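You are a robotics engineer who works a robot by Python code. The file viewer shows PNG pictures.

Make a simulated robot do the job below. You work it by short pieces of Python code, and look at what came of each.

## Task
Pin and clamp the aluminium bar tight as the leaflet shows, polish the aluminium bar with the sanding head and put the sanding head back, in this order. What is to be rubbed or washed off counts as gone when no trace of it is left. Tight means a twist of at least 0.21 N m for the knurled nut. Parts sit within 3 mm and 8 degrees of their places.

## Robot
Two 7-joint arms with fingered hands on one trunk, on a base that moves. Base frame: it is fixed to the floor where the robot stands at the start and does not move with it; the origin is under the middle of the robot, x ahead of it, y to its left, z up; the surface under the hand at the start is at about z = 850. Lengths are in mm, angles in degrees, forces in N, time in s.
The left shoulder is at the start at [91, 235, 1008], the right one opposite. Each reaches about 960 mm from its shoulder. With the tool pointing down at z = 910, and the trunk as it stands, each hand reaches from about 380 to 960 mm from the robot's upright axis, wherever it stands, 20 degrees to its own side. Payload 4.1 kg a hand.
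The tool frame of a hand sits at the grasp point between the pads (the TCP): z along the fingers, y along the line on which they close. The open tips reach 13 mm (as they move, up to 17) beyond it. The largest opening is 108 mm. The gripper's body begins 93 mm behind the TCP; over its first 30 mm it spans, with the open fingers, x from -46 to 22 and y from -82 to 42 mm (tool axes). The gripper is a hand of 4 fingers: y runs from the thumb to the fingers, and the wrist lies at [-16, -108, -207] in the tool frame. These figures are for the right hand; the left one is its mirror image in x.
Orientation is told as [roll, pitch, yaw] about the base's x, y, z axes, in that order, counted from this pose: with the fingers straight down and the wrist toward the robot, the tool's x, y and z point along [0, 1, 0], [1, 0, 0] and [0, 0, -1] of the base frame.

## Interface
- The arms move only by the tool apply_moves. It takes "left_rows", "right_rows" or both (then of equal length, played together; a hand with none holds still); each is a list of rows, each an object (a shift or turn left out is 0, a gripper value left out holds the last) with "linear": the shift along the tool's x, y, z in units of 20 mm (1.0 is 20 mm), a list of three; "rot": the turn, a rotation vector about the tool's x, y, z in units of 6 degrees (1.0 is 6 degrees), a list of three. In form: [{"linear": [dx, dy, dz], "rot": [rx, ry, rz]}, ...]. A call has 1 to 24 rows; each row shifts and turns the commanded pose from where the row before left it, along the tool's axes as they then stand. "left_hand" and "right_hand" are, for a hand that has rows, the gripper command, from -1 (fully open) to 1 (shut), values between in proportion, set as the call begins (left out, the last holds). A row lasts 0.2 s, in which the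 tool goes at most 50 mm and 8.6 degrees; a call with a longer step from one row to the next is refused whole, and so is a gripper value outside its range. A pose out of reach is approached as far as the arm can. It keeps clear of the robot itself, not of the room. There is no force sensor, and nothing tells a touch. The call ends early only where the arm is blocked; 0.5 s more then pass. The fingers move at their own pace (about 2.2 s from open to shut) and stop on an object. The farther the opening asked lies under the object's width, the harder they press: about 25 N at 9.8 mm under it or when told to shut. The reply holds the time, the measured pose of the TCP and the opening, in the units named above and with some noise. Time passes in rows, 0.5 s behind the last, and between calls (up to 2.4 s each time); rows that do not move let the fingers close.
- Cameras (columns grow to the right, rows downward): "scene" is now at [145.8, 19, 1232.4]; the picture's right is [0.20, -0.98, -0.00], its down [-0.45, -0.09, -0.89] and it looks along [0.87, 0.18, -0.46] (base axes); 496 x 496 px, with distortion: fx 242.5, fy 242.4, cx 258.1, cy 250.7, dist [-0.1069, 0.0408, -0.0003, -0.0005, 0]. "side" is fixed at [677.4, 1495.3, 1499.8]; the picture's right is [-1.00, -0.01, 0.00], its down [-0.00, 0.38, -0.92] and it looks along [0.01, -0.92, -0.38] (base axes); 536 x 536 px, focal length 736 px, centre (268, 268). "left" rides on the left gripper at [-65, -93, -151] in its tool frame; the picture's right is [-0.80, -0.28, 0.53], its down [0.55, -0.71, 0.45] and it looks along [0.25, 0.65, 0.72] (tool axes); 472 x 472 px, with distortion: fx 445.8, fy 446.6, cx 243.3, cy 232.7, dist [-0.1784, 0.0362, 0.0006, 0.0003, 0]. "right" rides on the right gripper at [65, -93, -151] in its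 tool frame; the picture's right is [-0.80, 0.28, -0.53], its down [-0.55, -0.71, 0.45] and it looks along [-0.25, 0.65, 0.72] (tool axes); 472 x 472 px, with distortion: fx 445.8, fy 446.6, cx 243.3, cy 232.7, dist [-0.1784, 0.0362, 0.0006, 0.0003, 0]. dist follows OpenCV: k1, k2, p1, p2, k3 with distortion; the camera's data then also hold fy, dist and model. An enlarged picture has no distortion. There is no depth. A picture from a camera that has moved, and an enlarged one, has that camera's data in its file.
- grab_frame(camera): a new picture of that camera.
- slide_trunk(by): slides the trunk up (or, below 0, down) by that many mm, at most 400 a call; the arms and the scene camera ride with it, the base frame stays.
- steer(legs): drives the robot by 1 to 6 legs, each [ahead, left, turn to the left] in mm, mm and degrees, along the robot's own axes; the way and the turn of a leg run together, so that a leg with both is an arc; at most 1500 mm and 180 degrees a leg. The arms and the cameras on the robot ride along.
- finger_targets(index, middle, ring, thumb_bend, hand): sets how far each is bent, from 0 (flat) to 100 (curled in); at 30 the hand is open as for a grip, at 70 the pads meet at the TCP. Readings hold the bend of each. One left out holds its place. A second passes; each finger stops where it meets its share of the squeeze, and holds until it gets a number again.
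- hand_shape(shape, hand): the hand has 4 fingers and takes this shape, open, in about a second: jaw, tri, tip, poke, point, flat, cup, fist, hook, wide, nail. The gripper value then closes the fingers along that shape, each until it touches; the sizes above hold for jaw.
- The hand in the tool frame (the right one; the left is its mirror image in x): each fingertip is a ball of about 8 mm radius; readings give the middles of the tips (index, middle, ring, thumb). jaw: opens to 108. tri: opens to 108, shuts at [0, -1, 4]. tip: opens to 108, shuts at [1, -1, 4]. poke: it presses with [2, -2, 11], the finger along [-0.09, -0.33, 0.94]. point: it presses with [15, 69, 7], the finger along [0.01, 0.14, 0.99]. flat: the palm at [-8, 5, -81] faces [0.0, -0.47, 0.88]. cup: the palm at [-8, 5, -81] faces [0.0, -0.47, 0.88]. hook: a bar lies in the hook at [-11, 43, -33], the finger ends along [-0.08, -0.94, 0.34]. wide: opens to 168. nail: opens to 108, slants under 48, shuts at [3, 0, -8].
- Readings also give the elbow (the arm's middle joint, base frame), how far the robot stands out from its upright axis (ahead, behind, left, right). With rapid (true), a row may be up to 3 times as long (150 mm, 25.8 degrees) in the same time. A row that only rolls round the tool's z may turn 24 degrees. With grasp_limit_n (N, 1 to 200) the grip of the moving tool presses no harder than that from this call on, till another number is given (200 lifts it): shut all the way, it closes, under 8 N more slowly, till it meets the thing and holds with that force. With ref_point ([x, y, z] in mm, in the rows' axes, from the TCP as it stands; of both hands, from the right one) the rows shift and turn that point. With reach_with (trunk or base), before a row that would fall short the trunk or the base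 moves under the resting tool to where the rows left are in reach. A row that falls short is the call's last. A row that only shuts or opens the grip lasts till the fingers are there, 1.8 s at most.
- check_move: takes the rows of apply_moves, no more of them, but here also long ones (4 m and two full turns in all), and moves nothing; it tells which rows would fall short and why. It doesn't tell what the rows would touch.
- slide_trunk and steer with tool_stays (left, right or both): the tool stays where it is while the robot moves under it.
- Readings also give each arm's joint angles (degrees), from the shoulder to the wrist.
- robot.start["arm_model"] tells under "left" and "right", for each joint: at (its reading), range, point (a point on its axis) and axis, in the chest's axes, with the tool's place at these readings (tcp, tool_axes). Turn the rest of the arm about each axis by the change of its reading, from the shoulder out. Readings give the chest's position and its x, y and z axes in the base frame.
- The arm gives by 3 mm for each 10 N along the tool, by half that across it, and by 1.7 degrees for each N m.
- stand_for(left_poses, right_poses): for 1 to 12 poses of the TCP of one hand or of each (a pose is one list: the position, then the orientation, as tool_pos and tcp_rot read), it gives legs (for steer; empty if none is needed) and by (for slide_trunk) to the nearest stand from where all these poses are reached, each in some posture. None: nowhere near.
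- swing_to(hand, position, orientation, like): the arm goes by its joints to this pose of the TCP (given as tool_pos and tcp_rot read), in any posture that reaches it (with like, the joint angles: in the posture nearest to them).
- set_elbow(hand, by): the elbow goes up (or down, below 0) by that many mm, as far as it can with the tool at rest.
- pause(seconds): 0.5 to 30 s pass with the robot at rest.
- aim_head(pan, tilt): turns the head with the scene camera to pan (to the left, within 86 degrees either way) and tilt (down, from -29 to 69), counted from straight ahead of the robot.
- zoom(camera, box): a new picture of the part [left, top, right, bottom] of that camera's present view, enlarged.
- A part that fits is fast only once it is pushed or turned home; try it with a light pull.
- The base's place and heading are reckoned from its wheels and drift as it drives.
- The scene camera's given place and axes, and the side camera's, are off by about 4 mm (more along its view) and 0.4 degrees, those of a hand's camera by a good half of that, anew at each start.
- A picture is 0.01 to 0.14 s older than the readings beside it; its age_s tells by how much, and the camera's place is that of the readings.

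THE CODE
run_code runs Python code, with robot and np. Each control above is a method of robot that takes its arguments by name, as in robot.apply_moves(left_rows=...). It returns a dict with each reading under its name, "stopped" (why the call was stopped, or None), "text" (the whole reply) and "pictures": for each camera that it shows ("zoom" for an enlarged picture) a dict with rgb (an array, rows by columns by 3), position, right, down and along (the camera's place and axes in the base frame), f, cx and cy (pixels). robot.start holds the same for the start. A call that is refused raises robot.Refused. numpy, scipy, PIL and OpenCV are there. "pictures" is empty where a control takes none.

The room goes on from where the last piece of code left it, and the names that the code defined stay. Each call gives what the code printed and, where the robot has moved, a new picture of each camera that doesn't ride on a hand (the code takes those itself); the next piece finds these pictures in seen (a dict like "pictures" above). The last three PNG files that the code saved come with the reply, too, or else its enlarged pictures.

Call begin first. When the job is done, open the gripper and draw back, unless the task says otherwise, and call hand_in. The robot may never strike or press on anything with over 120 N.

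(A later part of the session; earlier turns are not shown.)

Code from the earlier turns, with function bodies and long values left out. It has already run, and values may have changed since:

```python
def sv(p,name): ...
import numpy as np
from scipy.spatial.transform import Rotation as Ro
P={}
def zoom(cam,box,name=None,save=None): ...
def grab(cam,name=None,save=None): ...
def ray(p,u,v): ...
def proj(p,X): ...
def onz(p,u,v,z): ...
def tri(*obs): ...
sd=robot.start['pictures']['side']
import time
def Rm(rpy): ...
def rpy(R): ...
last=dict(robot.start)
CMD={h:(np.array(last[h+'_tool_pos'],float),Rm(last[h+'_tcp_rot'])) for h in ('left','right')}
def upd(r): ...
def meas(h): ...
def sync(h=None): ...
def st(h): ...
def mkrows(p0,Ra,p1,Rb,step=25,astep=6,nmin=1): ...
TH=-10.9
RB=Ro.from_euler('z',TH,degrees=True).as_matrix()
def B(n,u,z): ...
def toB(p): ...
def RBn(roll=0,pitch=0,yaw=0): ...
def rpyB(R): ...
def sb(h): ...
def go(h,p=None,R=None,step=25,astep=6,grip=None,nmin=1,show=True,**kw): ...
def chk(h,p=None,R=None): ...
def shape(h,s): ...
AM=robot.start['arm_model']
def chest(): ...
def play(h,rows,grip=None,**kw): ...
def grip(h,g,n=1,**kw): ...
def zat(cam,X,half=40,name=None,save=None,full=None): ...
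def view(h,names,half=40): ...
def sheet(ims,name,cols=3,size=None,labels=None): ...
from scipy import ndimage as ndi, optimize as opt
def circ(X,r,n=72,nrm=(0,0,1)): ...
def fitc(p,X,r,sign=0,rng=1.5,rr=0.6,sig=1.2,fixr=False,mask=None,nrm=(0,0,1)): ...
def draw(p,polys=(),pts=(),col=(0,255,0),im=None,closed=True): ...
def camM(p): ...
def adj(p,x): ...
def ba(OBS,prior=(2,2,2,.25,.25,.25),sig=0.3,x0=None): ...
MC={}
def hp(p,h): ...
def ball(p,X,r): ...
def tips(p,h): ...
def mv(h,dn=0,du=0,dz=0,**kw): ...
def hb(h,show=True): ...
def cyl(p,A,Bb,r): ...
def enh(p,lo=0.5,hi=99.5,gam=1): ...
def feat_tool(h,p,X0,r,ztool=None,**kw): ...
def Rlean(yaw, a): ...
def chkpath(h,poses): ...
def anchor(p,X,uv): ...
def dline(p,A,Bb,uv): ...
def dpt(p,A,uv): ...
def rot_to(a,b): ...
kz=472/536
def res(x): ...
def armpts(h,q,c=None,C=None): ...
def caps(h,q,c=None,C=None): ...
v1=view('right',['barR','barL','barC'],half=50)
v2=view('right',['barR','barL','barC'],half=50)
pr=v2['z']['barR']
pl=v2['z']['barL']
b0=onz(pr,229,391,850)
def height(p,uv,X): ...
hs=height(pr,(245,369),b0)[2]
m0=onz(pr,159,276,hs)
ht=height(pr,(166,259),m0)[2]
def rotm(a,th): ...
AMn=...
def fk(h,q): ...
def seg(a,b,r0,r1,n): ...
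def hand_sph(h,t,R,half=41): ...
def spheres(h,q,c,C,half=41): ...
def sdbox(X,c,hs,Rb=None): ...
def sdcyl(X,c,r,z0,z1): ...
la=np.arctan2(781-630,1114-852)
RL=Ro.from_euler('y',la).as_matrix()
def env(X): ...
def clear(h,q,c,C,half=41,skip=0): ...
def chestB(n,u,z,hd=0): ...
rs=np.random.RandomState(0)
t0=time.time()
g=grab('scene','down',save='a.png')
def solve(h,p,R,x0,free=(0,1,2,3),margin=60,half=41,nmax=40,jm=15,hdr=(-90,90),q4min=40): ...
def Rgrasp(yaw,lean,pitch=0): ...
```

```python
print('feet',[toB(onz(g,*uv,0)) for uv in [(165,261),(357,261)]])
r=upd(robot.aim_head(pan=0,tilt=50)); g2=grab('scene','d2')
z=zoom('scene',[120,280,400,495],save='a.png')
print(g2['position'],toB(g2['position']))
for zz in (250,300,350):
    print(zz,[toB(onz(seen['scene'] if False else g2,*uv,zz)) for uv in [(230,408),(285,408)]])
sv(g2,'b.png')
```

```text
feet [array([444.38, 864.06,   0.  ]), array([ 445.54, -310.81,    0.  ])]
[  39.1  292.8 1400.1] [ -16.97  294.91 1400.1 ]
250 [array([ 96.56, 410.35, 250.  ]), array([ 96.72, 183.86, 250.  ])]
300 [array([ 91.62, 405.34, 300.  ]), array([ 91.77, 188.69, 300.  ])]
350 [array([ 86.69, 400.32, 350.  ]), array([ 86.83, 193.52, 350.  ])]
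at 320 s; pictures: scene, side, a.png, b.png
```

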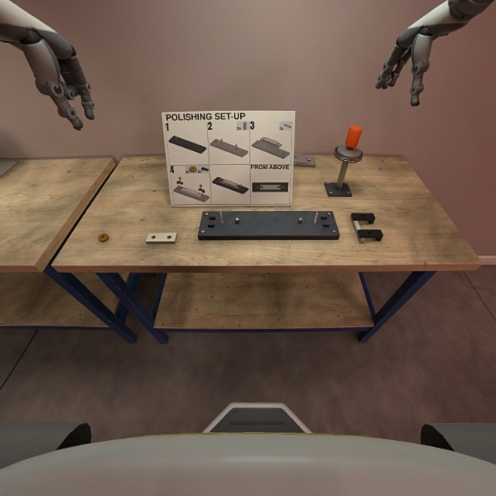

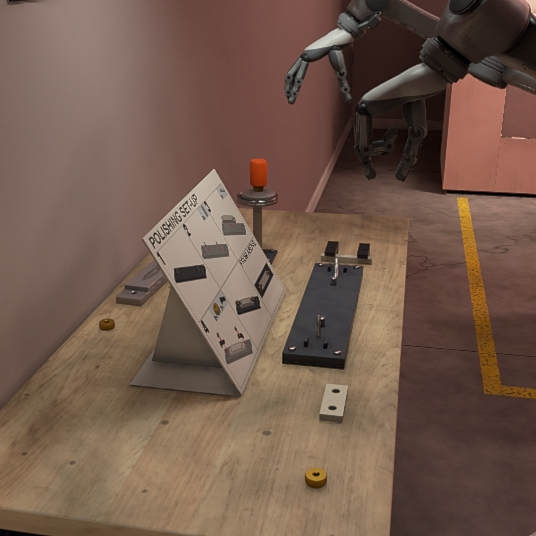

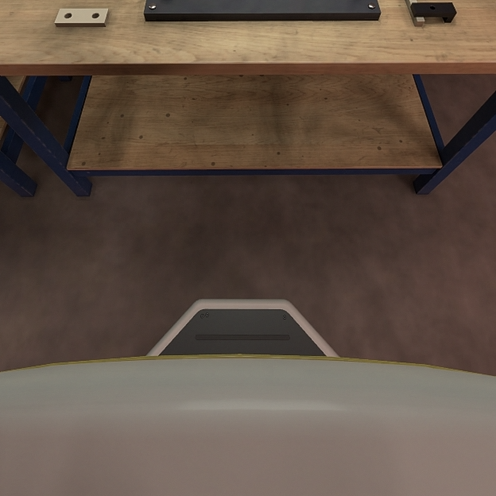

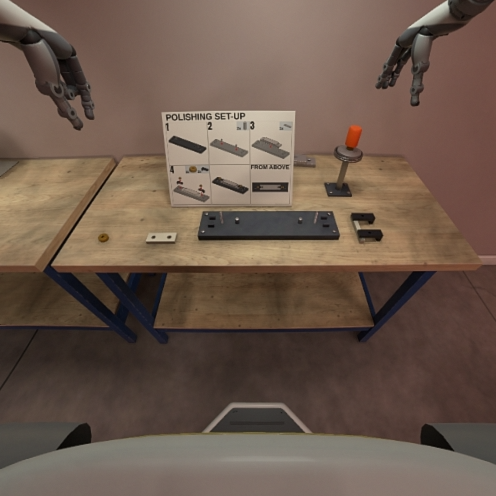

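```python
def ik(h,p,R,q0,c=None,C=None,elz=None,it=60):
    if c is None: c,C=chest()
    q=np.array(q0,float); rng=AMn[h]['rng']
    for i in range(it):
        t,Rr,pts,ax=armpts(h,q,c,C)
        e=np.r_[p-t,Ro.from_matrix(R@Rr.T).as_rotvec()*300]
        J=np.vstack([np.cross(ax,t-pts).T,ax.T*300])
        if elz is not None:
            Je=np.cross(ax,pts[3]-pts).T[2]; Je[3:]=0; J=np.vstack([J,Je*0.3]); e=np.r_[e,(elz-pts[3][2])*0.3]
        if np.linalg.norm(e)<0.05: break
        dq=J.T@np.linalg.solve(J@J.T+15**2*np.eye(len(e)),e); m=np.abs(dq).max()
        q=np.clip(q+np.degrees(dq)*min(1,0.2/m),rng[:,0],rng[:,1])
    return q,np.linalg.norm(e[:6])
def cl(h,q,c=None,C=None,half=41):
    if c is None: c,C=chest()
    e,t,R=clear(h,q,c,C,half); f=lambda k:(20 if k in('wall','table') else 0)
    return {k:(round(float(v[f(k):].min())),int(v[f(k):].argmin()+f(k))) for k,v in e.items()}
Rg=Rgrasp(-4.9,-16,0); pg=B(927.7,177.3-5,865)-Rg@[-5,0,3]
for stand in [(40,200,1300,45),(50,180,1330,50),(50,120,1330,55)]:
    c,C=chestB(*stand); print(stand)
    q=np.array([68,75,-114,63,-103,14,-99.])
    for dz in (0,50,120,200,300):
        q,e=ik('right',pg+[0,0,dz],Rg,q,c,C); print('  dz',dz,np.round(q),round(e,1),np.round(toB(armpts('right',q,c,C)[2][3])),cl('right',q,c,C))
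    q=np.array([68,75,-114,63,-103,14,-99.])
    for elz in (1400,1350,1300,1250,1200,1150):
        q,e=ik('right',pg,Rg,q,c,C,elz); print('  elz',elz,np.round(q),round(e,1),np.round(toB(armpts('right',q,c,C)[2][3])),cl('right',q,c,C))
```

```text
(40, 200, 1300, 45)
  dz 0 [  66.   78. -113.   66. -111.   13.  -90.] 0.0 [ 637.  -11. 1316.] {'leaf': (31, 20), 'gusset': (40, 17), 'wall': (81, 22), 'table': (151, 21), 'sander': (55, 20)}
  dz 50 [  72.   83. -115.   71. -105.   16.  -96.] 0.0 [ 629.  -30. 1349.] {'leaf': (21, 20), 'gusset': (76, 17), 'wall': (82, 22), 'table': (201, 21), 'sander': (77, 20)}
  dz 120 [  79.   90. -115.   76.  -98.   22. -106.] 0.0 [ 613.  -57. 1386.] {'leaf': (43, 17), 'gusset': (103, 10), 'wall': (85, 22), 'table': (271, 21), 'sander': (106, 20)}
  dz 200 [  87.   96. -113.   79.  -93.   31. -115.] 0.0 [ 593.  -84. 1413.] {'leaf': (76, 11), 'gusset': (117, 9), 'wall': (89, 22), 'table': (351, 21), 'sander': (162, 16)}
  dz 300 [  96.  101. -109.   79.  -89.   44. -123.] 0.0 [ 574. -105. 1433.] {'leaf': (106, 9), 'gusset': (183, 9), 'wall': (93, 22), 'table': (425, 40), 'sander': (218, 10)}
  elz 1400 [  90.   62. -147.   76. -164.   12.    4.] 125.3 [ 647.  118. 1371.] {'leaf': (-19, 20), 'gusset': (34, 11), 'wall': (136, 21), 'table': (164, 21), 'sander': (104, 20)}
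  elz 1350 [  83.   69. -143.   69. -143.    9.  -38.] 0.1 [ 649.   67. 1351.] {'leaf': (20, 24), 'gusset': (40, 17), 'wall': (98, 22), 'table': (151, 21), 'sander': (55, 20)}
  elz 1300 [  58.   80. -100.   66. -111.   17.  -96.] 0.0 [ 630.  -31. 1300.] {'leaf': (31, 20), 'gusset': (40, 17), 'wall': (82, 22), 'table': (151, 21), 'sander': (55, 20)}
  elz 1250 [  36.   79.  -64.   66. -115.   27. -108.] 0.0 [ 610.  -71. 1250.] {'leaf': (31, 20), 'gusset': (40, 17), 'wall': (86, 22), 'table': (151, 21), 'sander': (25, 26)}
  elz 1200 [  22.   73.  -37.   66. -121.   36. -118.] 0.0 [ 589.  -90. 1200.] {'leaf': (31, 20), 'gusset': (40, 17), 'wall': (90, 22), 'table': (151, 21), 'sander': (-2, 26)}
  elz 1150 [  14.   66.  -16.   67. -129.   43. -127.] 0.0 [ 567.  -93. 1150.] {'leaf': (31, 20), 'gusset': (40, 17), 'wall': (96, 22), 'table': (151, 21), 'sander': (-28, 27)}
(50, 180, 1330, 50)
  dz 0 [  58.   81. -106.   69. -128.   16.  -72.] 0.0 [ 656.   -7. 1331.] {'leaf': (31, 20), 'gusset': (40, 17), 'wall': (82, 22), 'table': (151, 21), 'sander': (55, 20)}
  dz 50 [  65.   86. -110.   74. -120.   17.  -80.] 0.0 [ 650.  -23. 1369.] {'leaf': (21, 20), 'gusset': (76, 17), 'wall': (81, 22), 'table': (201, 21), 'sander': (77, 20)}
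  dz 120 [  75.   93. -115.   79. -109.   21.  -93.] 0.0 [ 635.  -50. 1411.] {'leaf': (43, 17), 'gusset': (103, 10), 'wall': (82, 22), 'table': (271, 21), 'sander': (106, 20)}
  dz 200 [  83.  100. -113.   82. -100.   28. -106.] 0.0 [ 612.  -83. 1440.] {'leaf': (76, 11), 'gusset': (117, 9), 'wall': (85, 22), 'table': (351, 21), 'sander': (162, 16)}
  dz 300 [  92.  106. -108.   84.  -94.   42. -117.] 0.0 [ 589. -112. 1457.] {'leaf': (106, 9), 'gusset': (183, 9), 'wall': (90, 22), 'table': (449, 40), 'sander': (218, 10)}
  elz 1400 [  82.   67. -147.   76. -164.   17.    0.] 58.1 [ 669.  106. 1372.] {'leaf': (-18, 24), 'gusset': (34, 17), 'wall': (131, 22), 'table': (152, 21), 'sander': (66, 20)}
  elz 1350 [  69.   77. -124.   70. -139.   13.  -52.] 0.0 [ 664.   29. 1350.] {'leaf': (31, 20), 'gusset': (40, 17), 'wall': (90, 22), 'table': (151, 21), 'sander': (55, 20)}
  elz 1300 [  40.   82.  -79.   68. -122.   21.  -90.] 0.0 [ 642.  -46. 1300.] {'leaf': (31, 20), 'gusset': (40, 17), 'wall': (81, 22), 'table': (151, 21), 'sander': (55, 20)}
  elz 1250 [  20.   78.  -46.   68. -124.   29. -105.] 0.0 [ 618.  -81. 1250.] {'leaf': (31, 20), 'gusset': (40, 17), 'wall': (85, 22), 'table': (151, 21), 'sander': (27, 26)}
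  elz 1200 [   9.   71.  -22.   68. -128.   37. -116.] 0.0 [ 594.  -96. 1200.] {'leaf': (31, 20), 'gusset': (40, 17), 'wall': (89, 22), 'table': (151, 21), 'sander': (-1, 26)}
  elz 1150 [   5.   62.   -4.   68. -134.   44. -127.] 0.0 [ 568.  -96. 1150.] {'leaf': (31, 20), 'gusset': (40, 17), 'wall': (96, 22), 'table': (151, 21), 'sander': (-29, 27)}
(50, 120, 1330, 55)
  dz 0 [  57.   82. -105.   70. -131.   19.  -66.] 0.0 [ 669.  -19. 1333.] {'leaf': (31, 20), 'gusset': (40, 17), 'wall': (84, 22), 'table': (151, 21), 'sander': (55, 20)}
  dz 50 [  64.   87. -109.   75. -124.   21.  -73.] 0.0 [ 664.  -37. 1370.] {'leaf': (21, 20), 'gusset': (76, 17), 'wall': (82, 22), 'table': (201, 21), 'sander': (77, 20)}
  dz 120 [  72.   94. -111.   80. -114.   25.  -86.] 0.0 [ 650.  -66. 1411.] {'leaf': (43, 17), 'gusset': (103, 10), 'wall': (81, 22), 'table': (271, 21), 'sander': (106, 20)}
  dz 200 [  81.  101. -110.   84. -104.   32.  -99.] 0.0 [ 630. -101. 1439.] {'leaf': (76, 11), 'gusset': (117, 9), 'wall': (83, 22), 'table': (351, 21), 'sander': (162, 16)}
  dz 300 [  89.  108. -105.   85.  -98.   44. -111.] 0.0 [ 609. -131. 1456.] {'leaf': (106, 9), 'gusset': (183, 9), 'wall': (87, 22), 'table': (447, 40), 'sander': (218, 10)}
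  elz 1400 [  83.   66. -147.   77. -164.   18.    4.] 86.2 [ 671.  110. 1377.] {'leaf': (-20, 24), 'gusset': (32, 17), 'wall': (134, 21), 'table': (158, 21), 'sander': (87, 20)}
  elz 1350 [  68.   79. -122.   71. -137.   17.  -51.] 0.0 [ 674.   14. 1350.] {'leaf': (31, 20), 'gusset': (40, 17), 'wall': (90, 22), 'table': (151, 21), 'sander': (55, 20)}
  elz 1300 [  38.   83.  -76.   70. -127.   25.  -83.] 0.0 [ 657.  -61. 1300.] {'leaf': (31, 20), 'gusset': (40, 17), 'wall': (81, 22), 'table': (151, 21), 'sander': (55, 20)}
  elz 1250 [  18.   78.  -43.   69. -128.   33.  -98.] 0.0 [ 636.  -98. 1250.] {'leaf': (31, 20), 'gusset': (40, 17), 'wall': (83, 22), 'table': (151, 21), 'sander': (33, 26)}
  elz 1200 [   8.   71.  -20.   69. -133.   40. -109.] 0.0 [ 613. -115. 1200.] {'leaf': (31, 20), 'gusset': (40, 17), 'wall': (86, 22), 'table': (151, 21), 'sander': (4, 27)}
  elz 1150 [   3.   62.   -3.   70. -138.   46. -120.] 0.0 [ 587. -116. 1150.] {'leaf': (31, 20), 'gusset': (40, 17), 'wall': (92, 22), 'table': (151, 21), 'sander': (-26, 27)}
at 320 s; pictures: none, as the robot has not moved
```

```python
def baseB():
    x,y,hd=last['robot x, y, heading']; p=toB([x,y,0]); return np.array([p[0],p[1],hd-TH])
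def drive(n,u,hd,turn_first=True,**kw):
    b=baseB(); dh=hd-b[2]; a=np.radians(hd if turn_first else b[2]); d=np.array([n,u])-b[:2]
    leg=[float(np.cos(a)*d[0]+np.sin(a)*d[1]),float(-np.sin(a)*d[0]+np.cos(a)*d[1]),0]
    legs=[leg] if abs(dh)<0.5 else ([[0,0,float(dh)],leg] if turn_first else [leg,[0,0,float(dh)]])
    r=upd(robot.steer(legs=legs,**kw)); sync(); print('base',baseB(),[l for l in r['text'].split('\n') if ':' not in l or 'bump' in l]); return r
def trunk(z,**kw):
    r=upd(robot.slide_trunk(by=float(z-last['chest position'][2]),**kw)); sync(); print('chest',toB(chest()[0])); return r
go('right',B(450,-20,1230),RBn(0,0,-30),step=25)
trunk(1330)
drive(50,180,50)
sb('right'); sb('left')
upd(robot.aim_head(pan=-50,tilt=40))
```

```text
right B [ 451.11  -19.96 1229.2 ] [  0.2  -0.1 -29.8] err [ 1.11  0.04 -0.8 ] [ 0.12 -0.19  0.2 ] w 107.5 q [  92.   77.  -55.  100. -106.  102. -112.] el [ 153. -237. 1334.] t 322.4
chest [-145.96  295.23 1326.9 ]
base [ 46.08 173.75  48.6 ] []
right B [ 679.21  411.66 1367.4 ] [ 0.1 -0.1 18.6] err [0. 0. 0.] [ 0. -0.  0.] w 107.5 q [  93.   78.  -57.   99. -105.  102. -113.] el [ 640.   48. 1471.] t 329.2
left B [ 192.79  803.76 1375.7 ] [ 0.1 -0.  48.4] err [0. 0. 0.] [-0. -0. -0.] w 20.8 q [ 86.  87. -52. 126.  87. -85.  61.] el [-216.  732. 1457.] t 329.2
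at 331 s; pictures: scene, side
```

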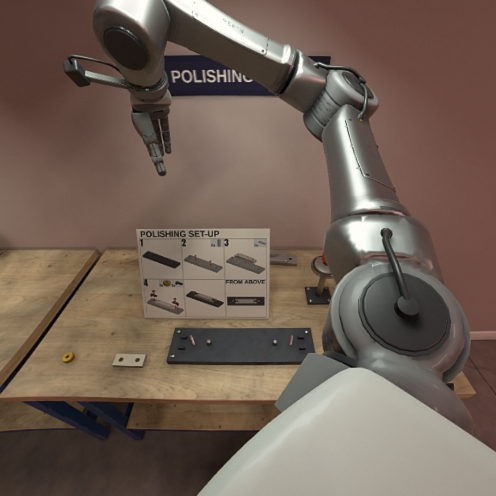

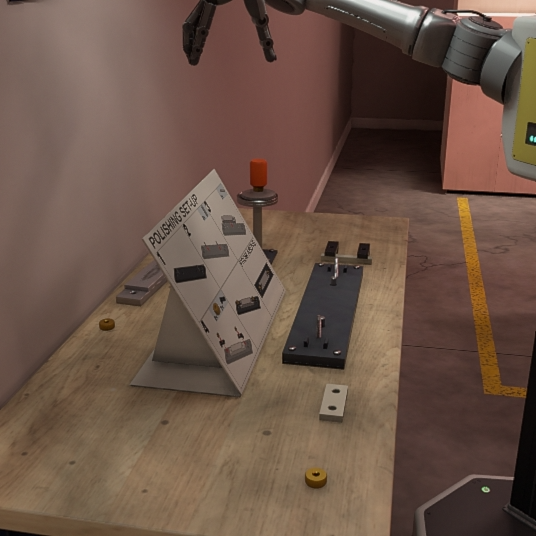

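```python
OFF=np.zeros(3)
def B(n,u,z): return RB@np.array([n,u,z],float)+OFF
def Bv(n,u,z): return RB@np.array([n,u,z],float)
def toB(p): return (np.array(p,float)-OFF)@RB
def toBv(p): return np.array(p,float)@RB
def mv(h,dn=0,du=0,dz=0,**kw): return go(h,CMD[h][0]+Bv(dn,du,dz),**kw)
def sb(h):
    p,R=meas(h); c,Rc=CMD[h]
    print(h,'B',toB(p),rpyB(R),'err',toBv(p-c),'w',last[h+'_gripper_width'],'q',np.round(last[h+'_joint angles']),'el',np.round(toB(last[h+'_elbow'])),'t',last['time_s'])
def clear(h,q,c,C,half=41,skip=0):
    S,t,R=spheres(h,q,c,C,half); e=env(toB(S[:,:3])); return {k:v-S[:,3] for k,v in e.items()},t,R
def clr(h): d=cl(h,last[h+'_joint angles']); print('   clear',d); return d
go('right',B(760,200,1300),RBn(0,0,0),step=25); clr('right')
go('right',B(800,100,1200),Rgrasp(-4.9,-16,0),step=20); clr('right')
grip('right',-0.25); grip('right',-0.25,3)
v1=view('right',['barR','barL','barC'],half=50)
sheet([v1['full']]+list(v1['z'].values())+[zat('side',meas('right')[0]+[0,0,50],50)],'a.png',cols=3,size=472)
```

```text
right B [ 760.69  200.05 1299.  ] [0.2 0.1 0.4] err [ 0.69  0.05 -1.  ] w 107.5 q [  76.  108.  -58.  109. -102.   88. -112.] el [ 567. -138. 1466.] t 333.3
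   clear {'leaf': (175, 3), 'gusset': (283, 0), 'wall': (248, 22), 'table': (440, 40), 'sander': (258, 6)}
right B [ 802.17  100.5  1199.5 ] [16.1 -0.2 -4.7] err [ 2.17  0.5  -0.5 ] w 107.5 q [  67.  126.  -81.  110.  -97.   44. -110.] el [ 480. -211. 1489.] t 335.5
   clear {'leaf': (108, 9), 'gusset': (238, 9), 'wall': (216, 22), 'table': (437, 40), 'sander': (128, 9)}
grip -0.25 w 65.9 [[9.3, 41.2, 3.6], [-10.3, 41.3, 4.4], [-27.5, 41.8, 0.7], [-3.9, -41.0, 2.7]] [45.0, 45.0, 45.0, 46.0]
grip -0.25 w 67.1 [[9.3, 41.2, 3.6], [-10.3, 41.3, 4.4], [-27.5, 41.8, 0.7], [-3.9, -41.0, 2.7]] [45.0, 45.0, 45.0, 46.0]
13 cam in tool [  66.19  -91.83 -151.61] in cmd [  64.35  -92.49 -150.91] ['barR', 'barL', 'barC']
at 338 s; pictures: scene, side, a.png
```

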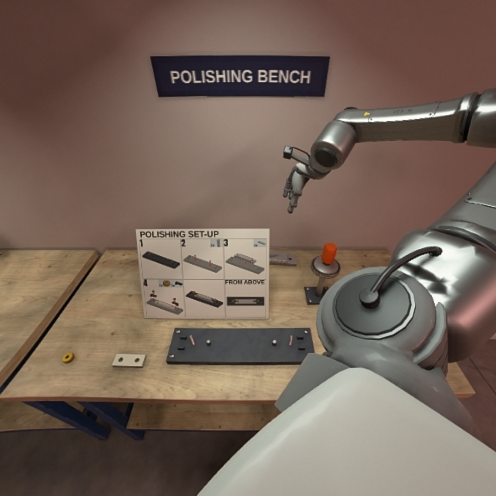

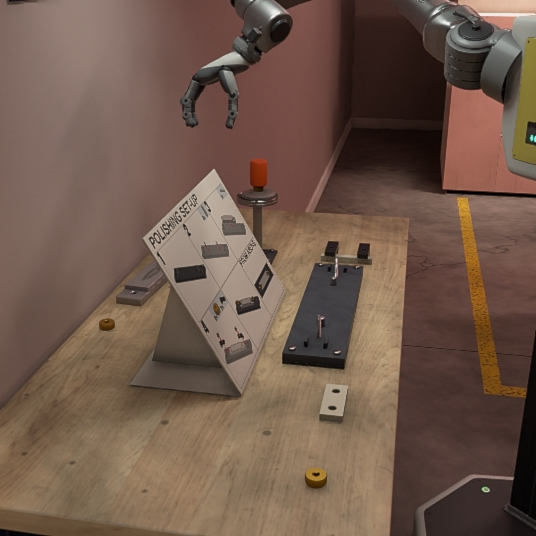

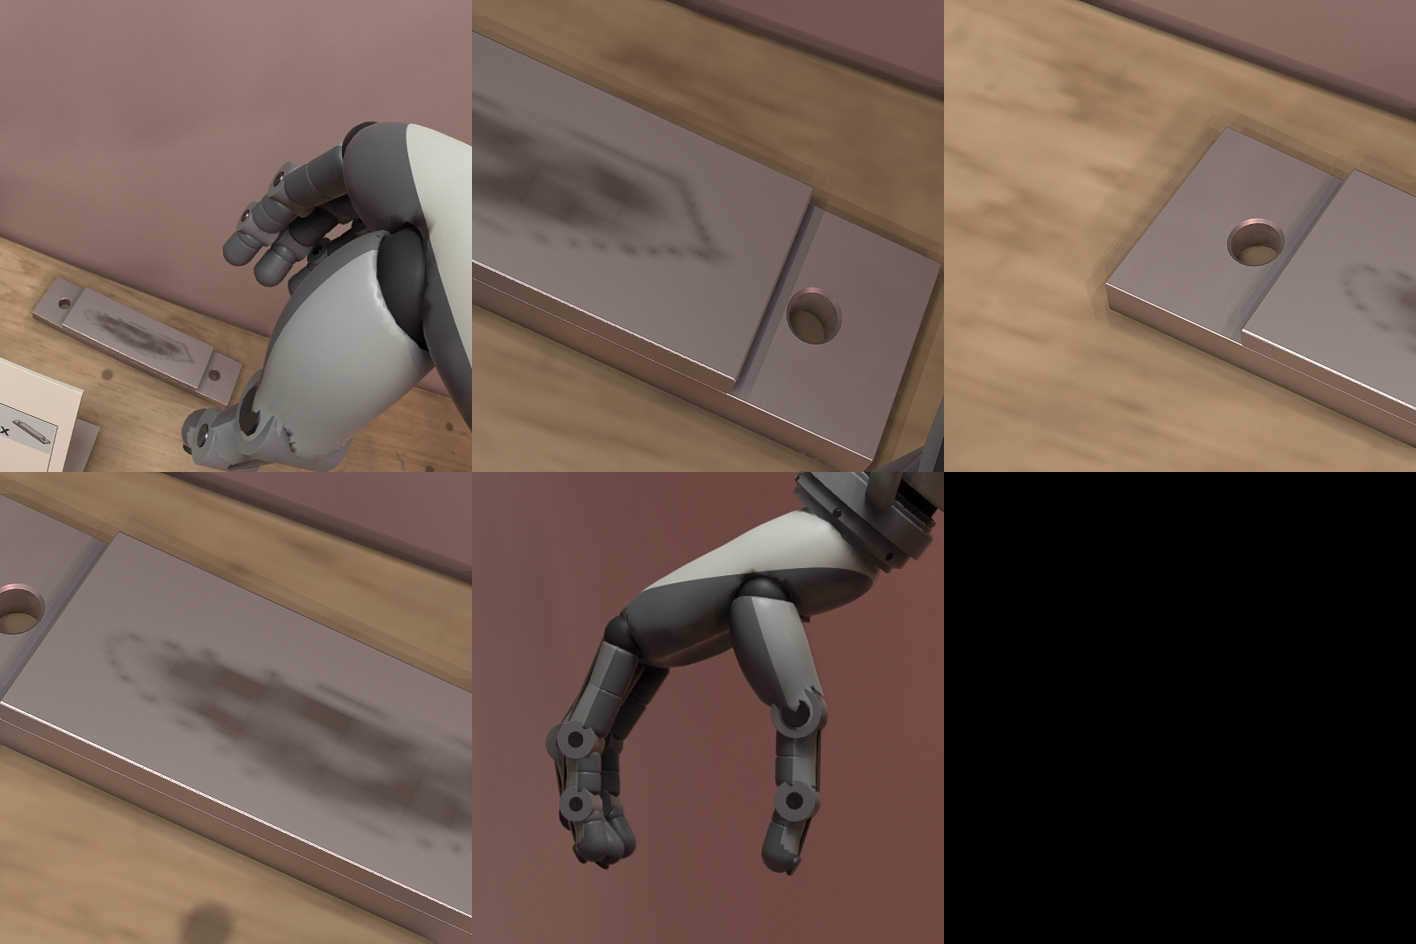

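```python
pr=v1['z']['barR']; pl=v1['z']['barL']; g=v1['full']
hR=onz(pr,342,315,864.2); hL=onz(pl,311,242,864.2); print(toB(hR),toB(hL),np.linalg.norm(hR-hL))
print('wall',toB(onz(pr,200,0,850)),toB(onz(pr,470,100,850)),toB(onz(pl,140,0,850)),toB(onz(pl,470,120,850)))
print('leaflet corner',toB(onz(g,82,393,1113.3)),'base corner',toB(onz(g,99,428,852)))
print('corners',[toB(onz(p,*uv,z_)) for p,uv,z_ in [(pr,(467,264),864.2),(pr,(399,461),864.2),(pl,(283,127),864.2),(pl,(163,283),864.2),(pr,(340,189),873.5),(pr,(262,382),873.5),(pl,(409,170),873.5),(pl,(299,331),873.5)]])
def register(obs,known):
    # obs: points in the reckoned base frame; known: the same points in bench coordinates
    global RB,OFF,TH
    O=np.array(obs)[:,:2]; K=np.array(known)[:,:2]; oc,kc_=O.mean(0),K.mean(0); a=O-oc; b=K-kc_
    th=np.arctan2((b[:,0]*a[:,1]-b[:,1]*a[:,0]).sum(),(a*b).sum()); TH=np.degrees(th); RB=Ro.from_euler('z',th).as_matrix(); OFF=np.r_[oc-RB[:2,:2]@kc_,0]
    print('TH',TH,'OFF',OFF,'res',np.round([toB(o)[:2]-k[:2] for o,k in zip(np.array(obs),np.array(known))],1).tolist())
def baseB():
    x,y,hd=last['robot x, y, heading']; p=toB([x,y,0]); return np.array([p[0],p[1],hd-TH])
```

```text
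[913.77  53.14 864.2 ] [935.77 249.24 864.2 ] 197.327113153651
wall [995.21 114.37 850.  ] [993.01  30.34 850.  ] [998.46 333.29 850.  ] [996.41 228.5  850.  ]
leaflet corner [ 776.67  157.99 1113.3 ] base corner [817.09 157.99 852.  ]
corners [array([938.05,  23.65, 864.2 ]), array([882.62,  29.8 , 864.2 ]), array([966.45, 272.42, 864.2 ]), array([911.26, 278.44, 864.2 ]), array([942.42,  63.56, 873.5 ]), array([887.43,  69.7 , 873.5 ]), array([961.63, 232.7 , 873.5 ]), array([906.69, 238.24, 873.5 ])]
at 338 s; pictures: none, as the robot has not moved
```

```python
register([hR,hL,onz(g,82,393,1113.3),onz(g,99,428,852)],[(919.4,79.5,0),(936.1,275.1,0),(780.6,179.75,0),(820.8,180.7,0)])
print('wall',toB(onz(pr,200,0,850)),toB(onz(pl,140,0,850)), 'base',baseB())
bc=(hR+hL)/2; byaw=np.degrees(np.arctan2(*toBv(hL-hR)[1::-1]))-90; print(toB(bc),byaw)
Rg=Rgrasp(byaw,-16,0); bx=(hL-hR)/np.linalg.norm(hL-hR)
pg=bc-5*bx+[0,0,0.3]-Rg@[-5,0,3]-2*Rg[:,1]; print(toB(pg))
go('right',pg+Bv(-20,-25,220),Rg,step=20); clr('right')
go('right',pg+Bv(-12,-25,130),Rg,step=15); clr('right')
q=np.array(last['right_joint angles'])
for dz,du in ((90,-25),(50,-20),(25,-8),(0,0)):
    q,e=ik('right',pg+Bv(0,du,dz),Rg,q); print(dz,np.round(q),np.round(toB(armpts('right',q)[2][3])),cl('right',q))
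sheet([grab('right'),zoom('side',[90,90,330,330]),zoom('scene',[200,130,380,310])],'a.png',cols=3,size=500)
```

```text
TH -12.506855099766433 OFF [-7.9   1.66  0.  ] res [[0.6, -0.7], [0.4, 0.4], [-0.6, 0.0], [-0.4, 0.2]]
wall [999.68 142.33 850.  ] [996.8  361.25 850.  ] base [ 49.02 175.22  50.21]
[928.24 177.16 864.2 ] -4.792221278036308
[926.16 176.31 868.76]
right B [ 907.54  152.39 1087.6 ] [16.1   0.1  -4.69] err [ 1.37  1.08 -1.16] w 67.1 q [  60.  107.  -86.   89. -101.   33. -108.] el [ 586. -126. 1438.] t 340.3
   clear {'leaf': (68, 10), 'gusset': (134, 9), 'wall': (108, 22), 'table': (371, 21), 'sander': (152, 16)}
right B [914.66 152.13 995.9 ] [16.2   0.1  -4.69] err [ 0.5   0.82 -2.86] w 67.1 q [  53.   99.  -88.   84. -111.   25.  -97.] el [ 613.  -98. 1401.] t 342.1
   clear {'leaf': (42, 17), 'gusset': (116, 9), 'wall': (97, 22), 'table': (280, 21), 'sander': (89, 20)}
90 [  51.   94.  -89.   78. -112.   22.  -96.] [ 629.  -81. 1374.] {'leaf': (21, 17), 'gusset': (122, 17), 'wall': (84, 22), 'table': (240, 21), 'sander': (72, 20)}
50 [  49.   90.  -89.   75. -118.   20.  -90.] [ 638.  -65. 1349.] {'leaf': (20, 17), 'gusset': (87, 17), 'wall': (83, 22), 'table': (200, 21), 'sander': (60, 20)}
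25 [  48.   86.  -88.   72. -121.   20.  -87.] [ 644.  -51. 1329.] {'leaf': (31, 20), 'gusset': (61, 17), 'wall': (83, 22), 'table': (175, 21), 'sander': (63, 20)}
0 [  46.   83.  -87.   69. -124.   20.  -84.] [ 648.  -39. 1309.] {'leaf': (31, 20), 'gusset': (39, 17), 'wall': (83, 22), 'table': (150, 21), 'sander': (54, 20)}
at 342 s; pictures: scene, side, a.png
```

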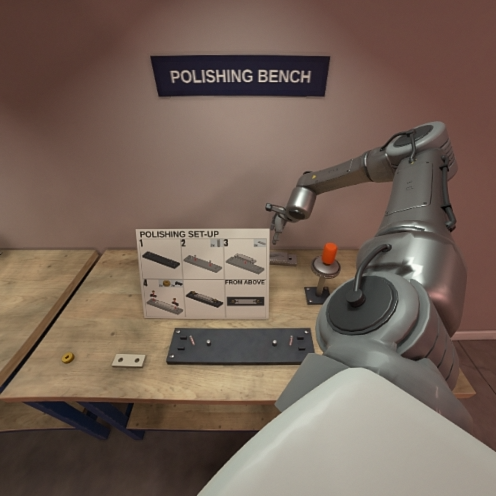

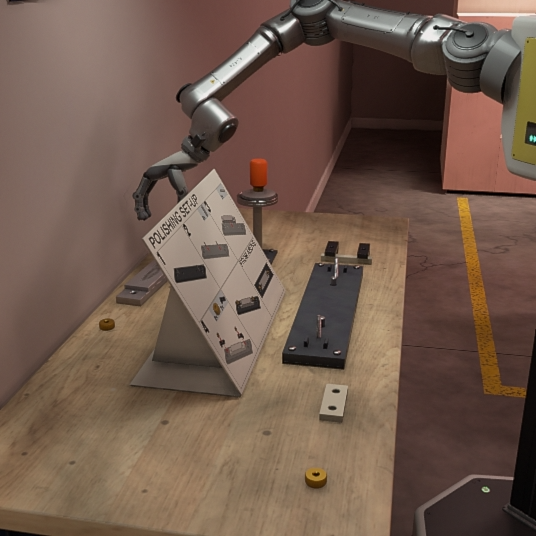

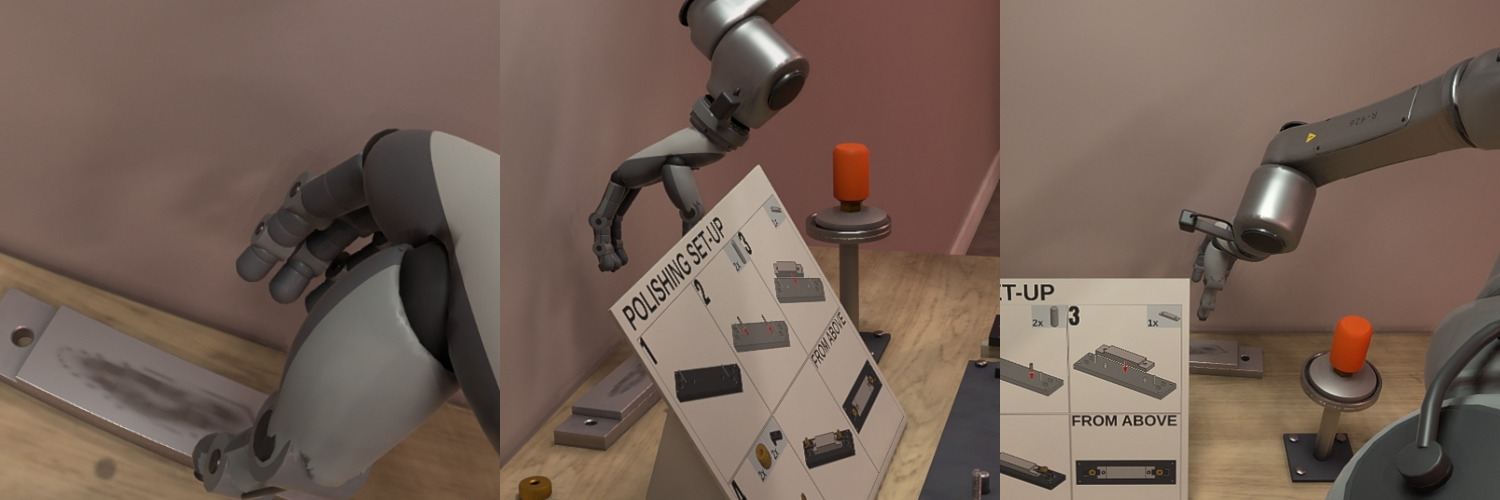

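```python
for dz,du in ((90,-32),(55,-25),(28,-6)):
    go('right',pg+Bv(0,du,dz),Rg,step=8); clr('right')
def barmodel(c,bx,z0):
    by=np.cross([0,0,1],bx); c=np.array([c[0],c[1],z0]); Z=np.array([0,0,1.])
    rect=lambda l,h_: np.array([c+sx*l*bx+sy*27.5*by+h_*Z for sx,sy in ((1,1),(1,-1),(-1,-1),(-1,1))])
    return [rect(125,14.2),rect(85,23.5),circ(c+98.3*bx+14.2*Z,7.2),circ(c-98.3*bx+14.2*Z,7.2)]
g=grab('right'); im=draw(g,barmodel(bc,bx,850)+[ball(g,X,7.5) for X in tips(g,'right')])
t,R=hp(g,'right'); print(toB(t),[np.round((X-bc)@np.cross([0,0,1],bx),1) for X in tips(g,'right')])
sheet([im,zoom('side',[95,210,195,310]),zoom('scene',[240,190,350,300])],'a.png',cols=3,size=500)
```

```text
right B [927.24 145.29 958.3 ] [16.2   0.1  -4.69] err [ 1.08  0.98 -0.46] w 67.1 q [  52.   95.  -91.   78. -111.   20.  -96.] el [ 629.  -85. 1381.] t 343.7
   clear {'leaf': (21, 17), 'gusset': (128, 17), 'wall': (85, 22), 'table': (241, 21), 'sander': (65, 20)}
right B [926.83 152.68 923.1 ] [16.2   0.1  -4.69] err [ 0.67  1.37 -0.66] w 67.1 q [  49.   91.  -90.   75. -117.   19.  -90.] el [ 637.  -71. 1359.] t 345.2
   clear {'leaf': (17, 17), 'gusset': (96, 17), 'wall': (84, 22), 'table': (206, 21), 'sander': (56, 20)}
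right B [927.81 171.84 897.5 ] [16.2   0.   -4.79] err [1.64 1.54 0.74] w 67.1 q [  48.   86.  -88.   73. -122.   20.  -86.] el [ 642.  -49. 1334.] t 346.6
   clear {'leaf': (30, 17), 'gusset': (63, 17), 'wall': (83, 22), 'table': (179, 21), 'sander': (65, 20)}
[926.98 169.7  897.25] [np.float64(-41.0), np.float64(-40.7), np.float64(-41.2), np.float64(41.6)]
at 347 s; pictures: scene, side, a.png
```

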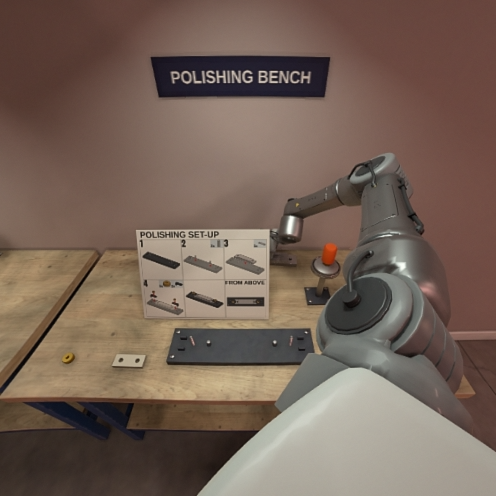

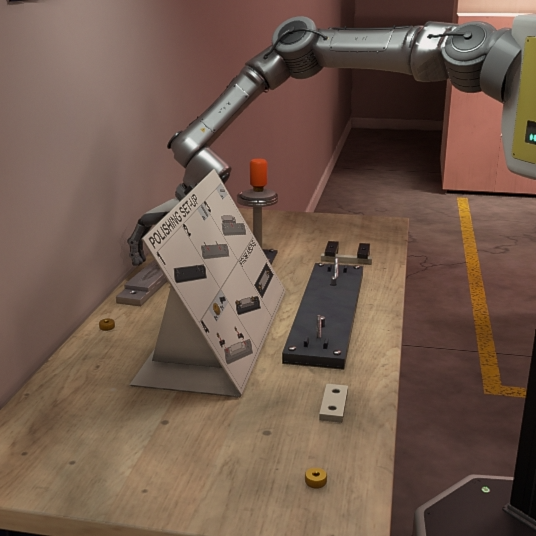

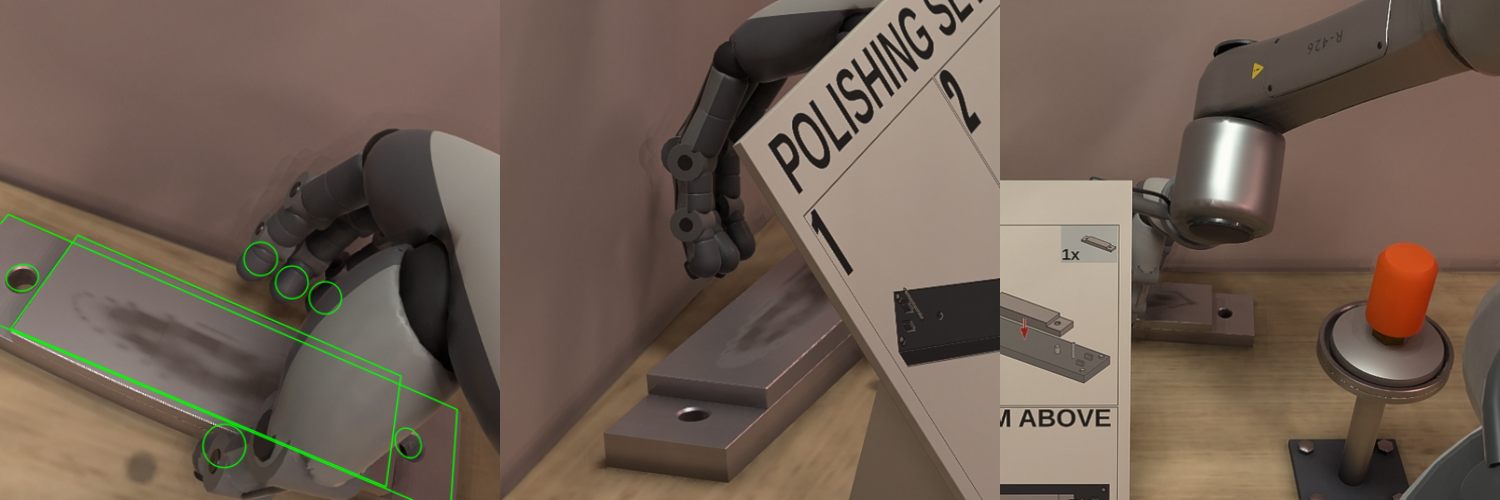

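```python
z=zoom('right',[200,210,340,350],'z'); zh=zoom('right',[0,220,90,310],'zh'); s=zoom('side',[110,240,180,310],'s')
sheet([draw(z,[ball(z,X,7.5) for X in tips(z,'right')]),draw(zh,barmodel(bc,bx,850)),s],'a.png',cols=3,size=536)
```

```text
at 347 s; pictures: a.png
```

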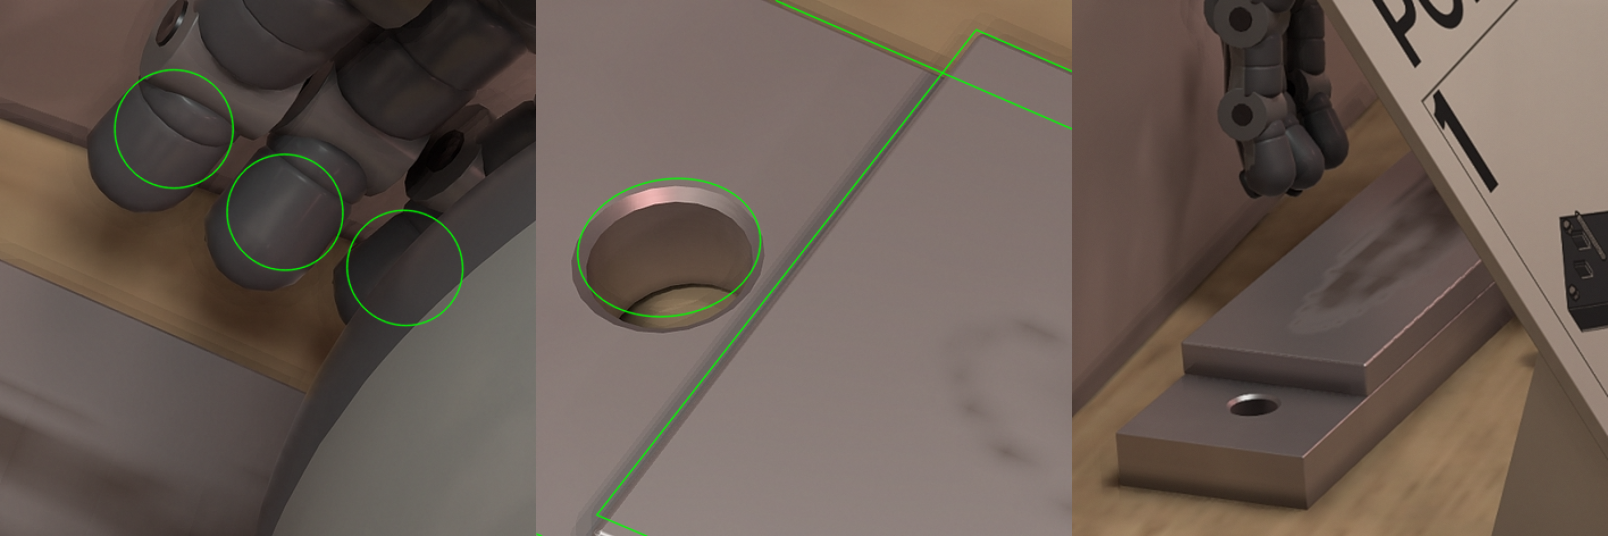

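```python
t,R=hp(z,'right'); tp=tips(z,'right')
for X,uv in ((tp[0],(145,153)),(tp[1],(265,232))):
    o,w=ray(z,*(np.array(uv)*kz)); d=(o+w*np.dot(X-o,w))-X; print('offset tool',R.T@d,'cam',camM(z).T@d)
Hh=onz(zh,(667-536)*kz,259*kz,864.2); print(toB(Hh))
print('side cam frame hole',onz(s,1254-1072,404,864.2))
# side camera is fixed in the true world: rotate it into the drifted frame
def sidefix(p,X,uv):
    q=dict(p); Q=Ro.from_euler('z',TH+10.9,degrees=True).as_matrix()
    for k in ('right','down','along'): q[k]=Q@np.array(p[k])
    q['position']=Q@np.array(p['position'])+OFF
    return anchor(q,X,uv)
sa=sidefix(s,Hh,(1254-1072,404))
X,res=tri((z,145*kz,153*kz),(sa,1275-1072,167)); by=np.cross([0,0,1],bx)
print(res,'index rel bar: along',(X-Hh)@bx+98.3,'across',(X-Hh)@by,'z',X[2],' in tool',R.T@(X-t),last['right_fingertips'][0])
print('hole 2 views',tri((zh,(667-536)*kz,259*kz),(v1['z']['barL'],311,242)))
```

```text
offset tool [ 1.2  -3.33  3.19] cam [-3.6   3.12 -0.17]
offset tool [ 0.57 -2.63  2.47] cam [-2.51  2.65 -0.08]
[935.15 274.64 864.2 ]
side cam frame hole [970.5   96.55 864.2 ]
[0.92 0.92] index rel bar: along 4.159093582329589 across -37.39395723974947 z 893.9404207310789  in tool [ 9.76 36.77  6.25] [8.5, 41.6, 3.5]
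hole 2 views (array([969.51,  69.23, 856.28]), array([0.43, 0.43]))
at 347 s; pictures: none, as the robot has not moved
```

```python
DM={'left':np.zeros(3),'right':np.array([1.0,-3.5,2.8])}
CAM0={'left':np.array([-65,-93,-151.]),'right':np.array([65,-93,-151.])}
CAMT={h:CAM0[h]-DM[h] for h in DM}
def fixcam(cam,p):
    if cam in DM:
        p=dict(p); R=camM(p)@MC[cam].T; p['position']=np.array(p['position'])-R@DM[cam]
    return p
def zoom(cam,box,name=None,save=None):
    p=fixcam(cam,robot.zoom(camera=cam,box=[int(round(b)) for b in box])['pictures']['zoom'])
    if name: P[name]=p
    if save: sv(p,save)
    return p
def grab(cam,name=None,save=None):
    p=fixcam(cam,robot.grab_frame(camera=cam)['pictures'][cam])
    if name: P[name]=p
    if save: sv(p,save)
    return p
dl=-Rg@DM['right']; print(toBv(dl)); bc=bc+dl; OFF=OFF+[dl[0],dl[1],0]
go('right',CMD['right'][0]+3.3*Rg[:,1]+4*bx,step=2,show=False)
mv('right',0,0,-14,step=3); a=zoom('side',[110,240,180,310])
mv('right',0,0,-12,step=2); clr('right'); print(last['right_fingertips'])
b=zoom('side',[110,240,180,310]); g=grab('right')
sheet([a,b,g],'a.png',cols=3,size=536)
```

```text
[ 3.34 -2.02  2.42]
right B [926.75 176.93 880.6 ] [16.   -0.1  -4.69] err [ 0.31  0.89 -2.16] w 67.1 q [  48.   85.  -90.   71. -122.   19.  -86.] el [ 643.  -40. 1322.] t 349.6
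right B [927.57 177.42 869.2 ] [16.1   0.   -4.69] err [ 1.12  1.38 -1.56] w 67.1 q [  47.   83.  -89.   69. -123.   19.  -84.] el [ 644.  -36. 1312.] t 351.2
   clear {'leaf': (32, 20), 'gusset': (43, 17), 'wall': (83, 22), 'table': (152, 21), 'sander': (53, 20)}
[[9.0, 41.1, 3.9], [-10.3, 41.3, 4.4], [-27.5, 41.8, 0.7], [-3.9, -41.0, 2.7]]
at 351 s; pictures: scene, side, a.png
```

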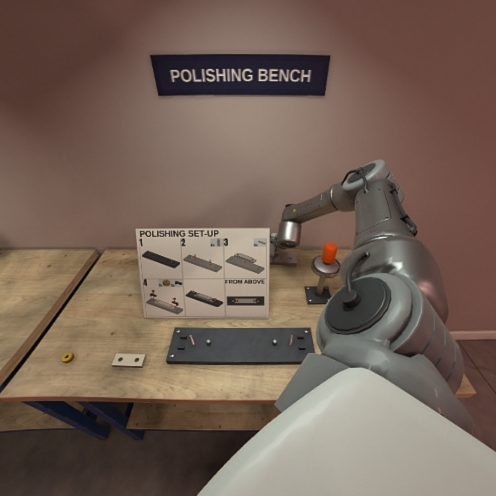

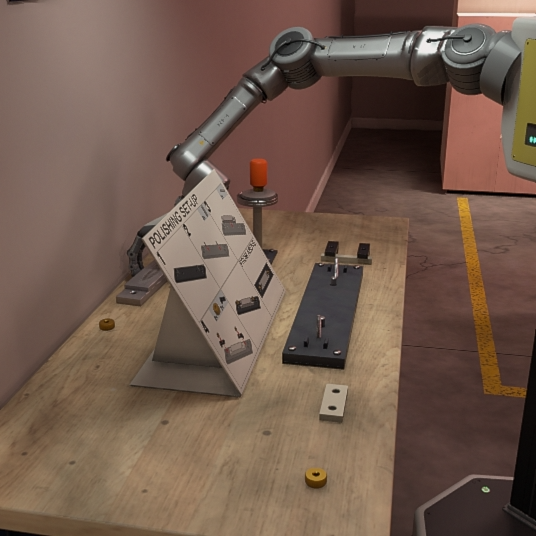

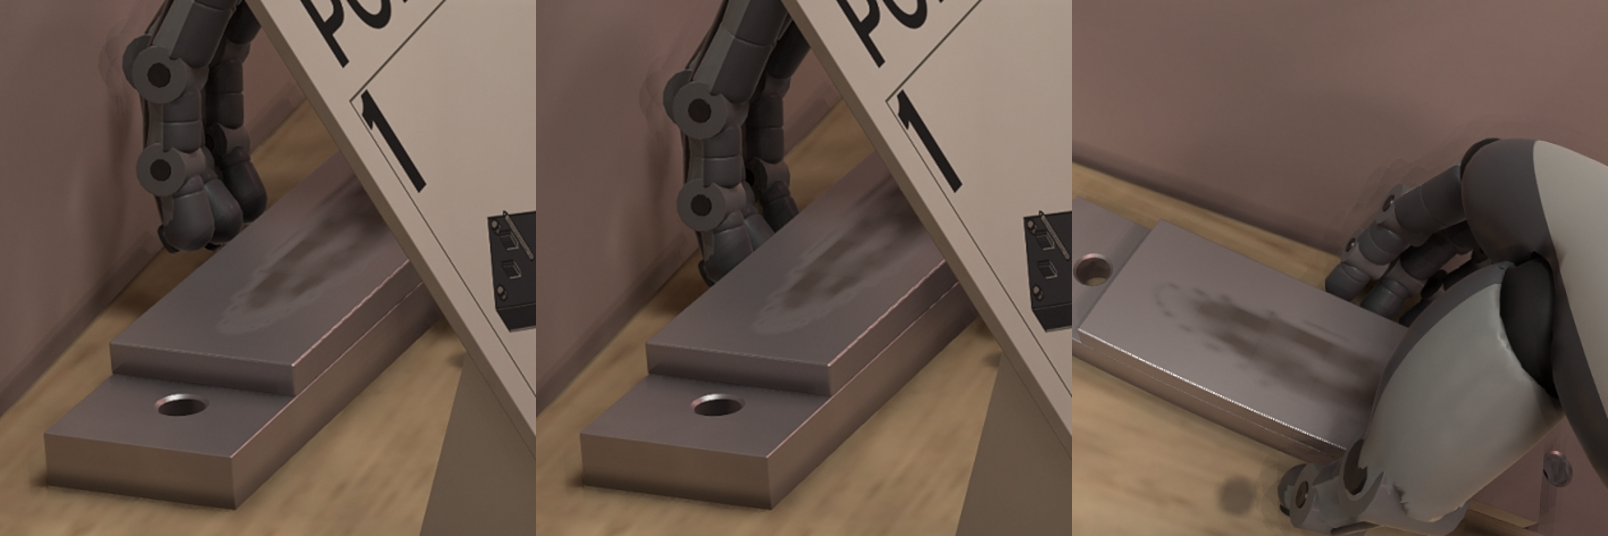

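```python
grip('right',1.0,grasp_limit_n=200); grip('right',1.0,3)
a=zoom('side',[110,240,180,310]); g1=grab('right')
mv('right',0,0,10,step=2); print(last['right_fingertips'])
b=zoom('side',[110,240,180,310]); g2=grab('right')
upd(robot.pause(seconds=5))
c=zoom('side',[110,240,180,310]); g3=grab('right')
sheet([a,b,c,g1,g2,g3],'a.png',cols=3,size=472); print(last['right_fingertips'])
```

```text
grip 1.0 w 47.0 [[7.7, 33.2, 5.2], [-10.3, 34.5, 4.5], [-26.6, 34.3, 0.2], [-2.5, -32.6, 3.0]] [51.0, 51.0, 51.0, 55.0]
grip 1.0 w 46.5 [[7.7, 33.2, 5.2], [-10.3, 34.5, 4.5], [-26.6, 34.3, 0.2], [-2.5, -32.6, 3.0]] [51.0, 51.0, 51.0, 55.0]
right B [927.47 176.48 880.1 ] [16.    0.   -4.69] err [ 1.03  0.44 -0.66] w 45.0 q [  48.   85.  -89.   71. -122.   20.  -85.] el [ 642.  -44. 1323.] t 356.1
[[8.7, 32.2, 3.8], [-9.5, 33.1, 5.0], [-27.6, 32.8, 0.5], [-2.5, -32.6, 3.0]]
[[8.9, 32.8, 5.1], [-9.5, 33.1, 5.0], [-27.6, 32.8, 0.5], [-2.5, -32.6, 3.0]]
at 361 s; pictures: scene, side, a.png
```

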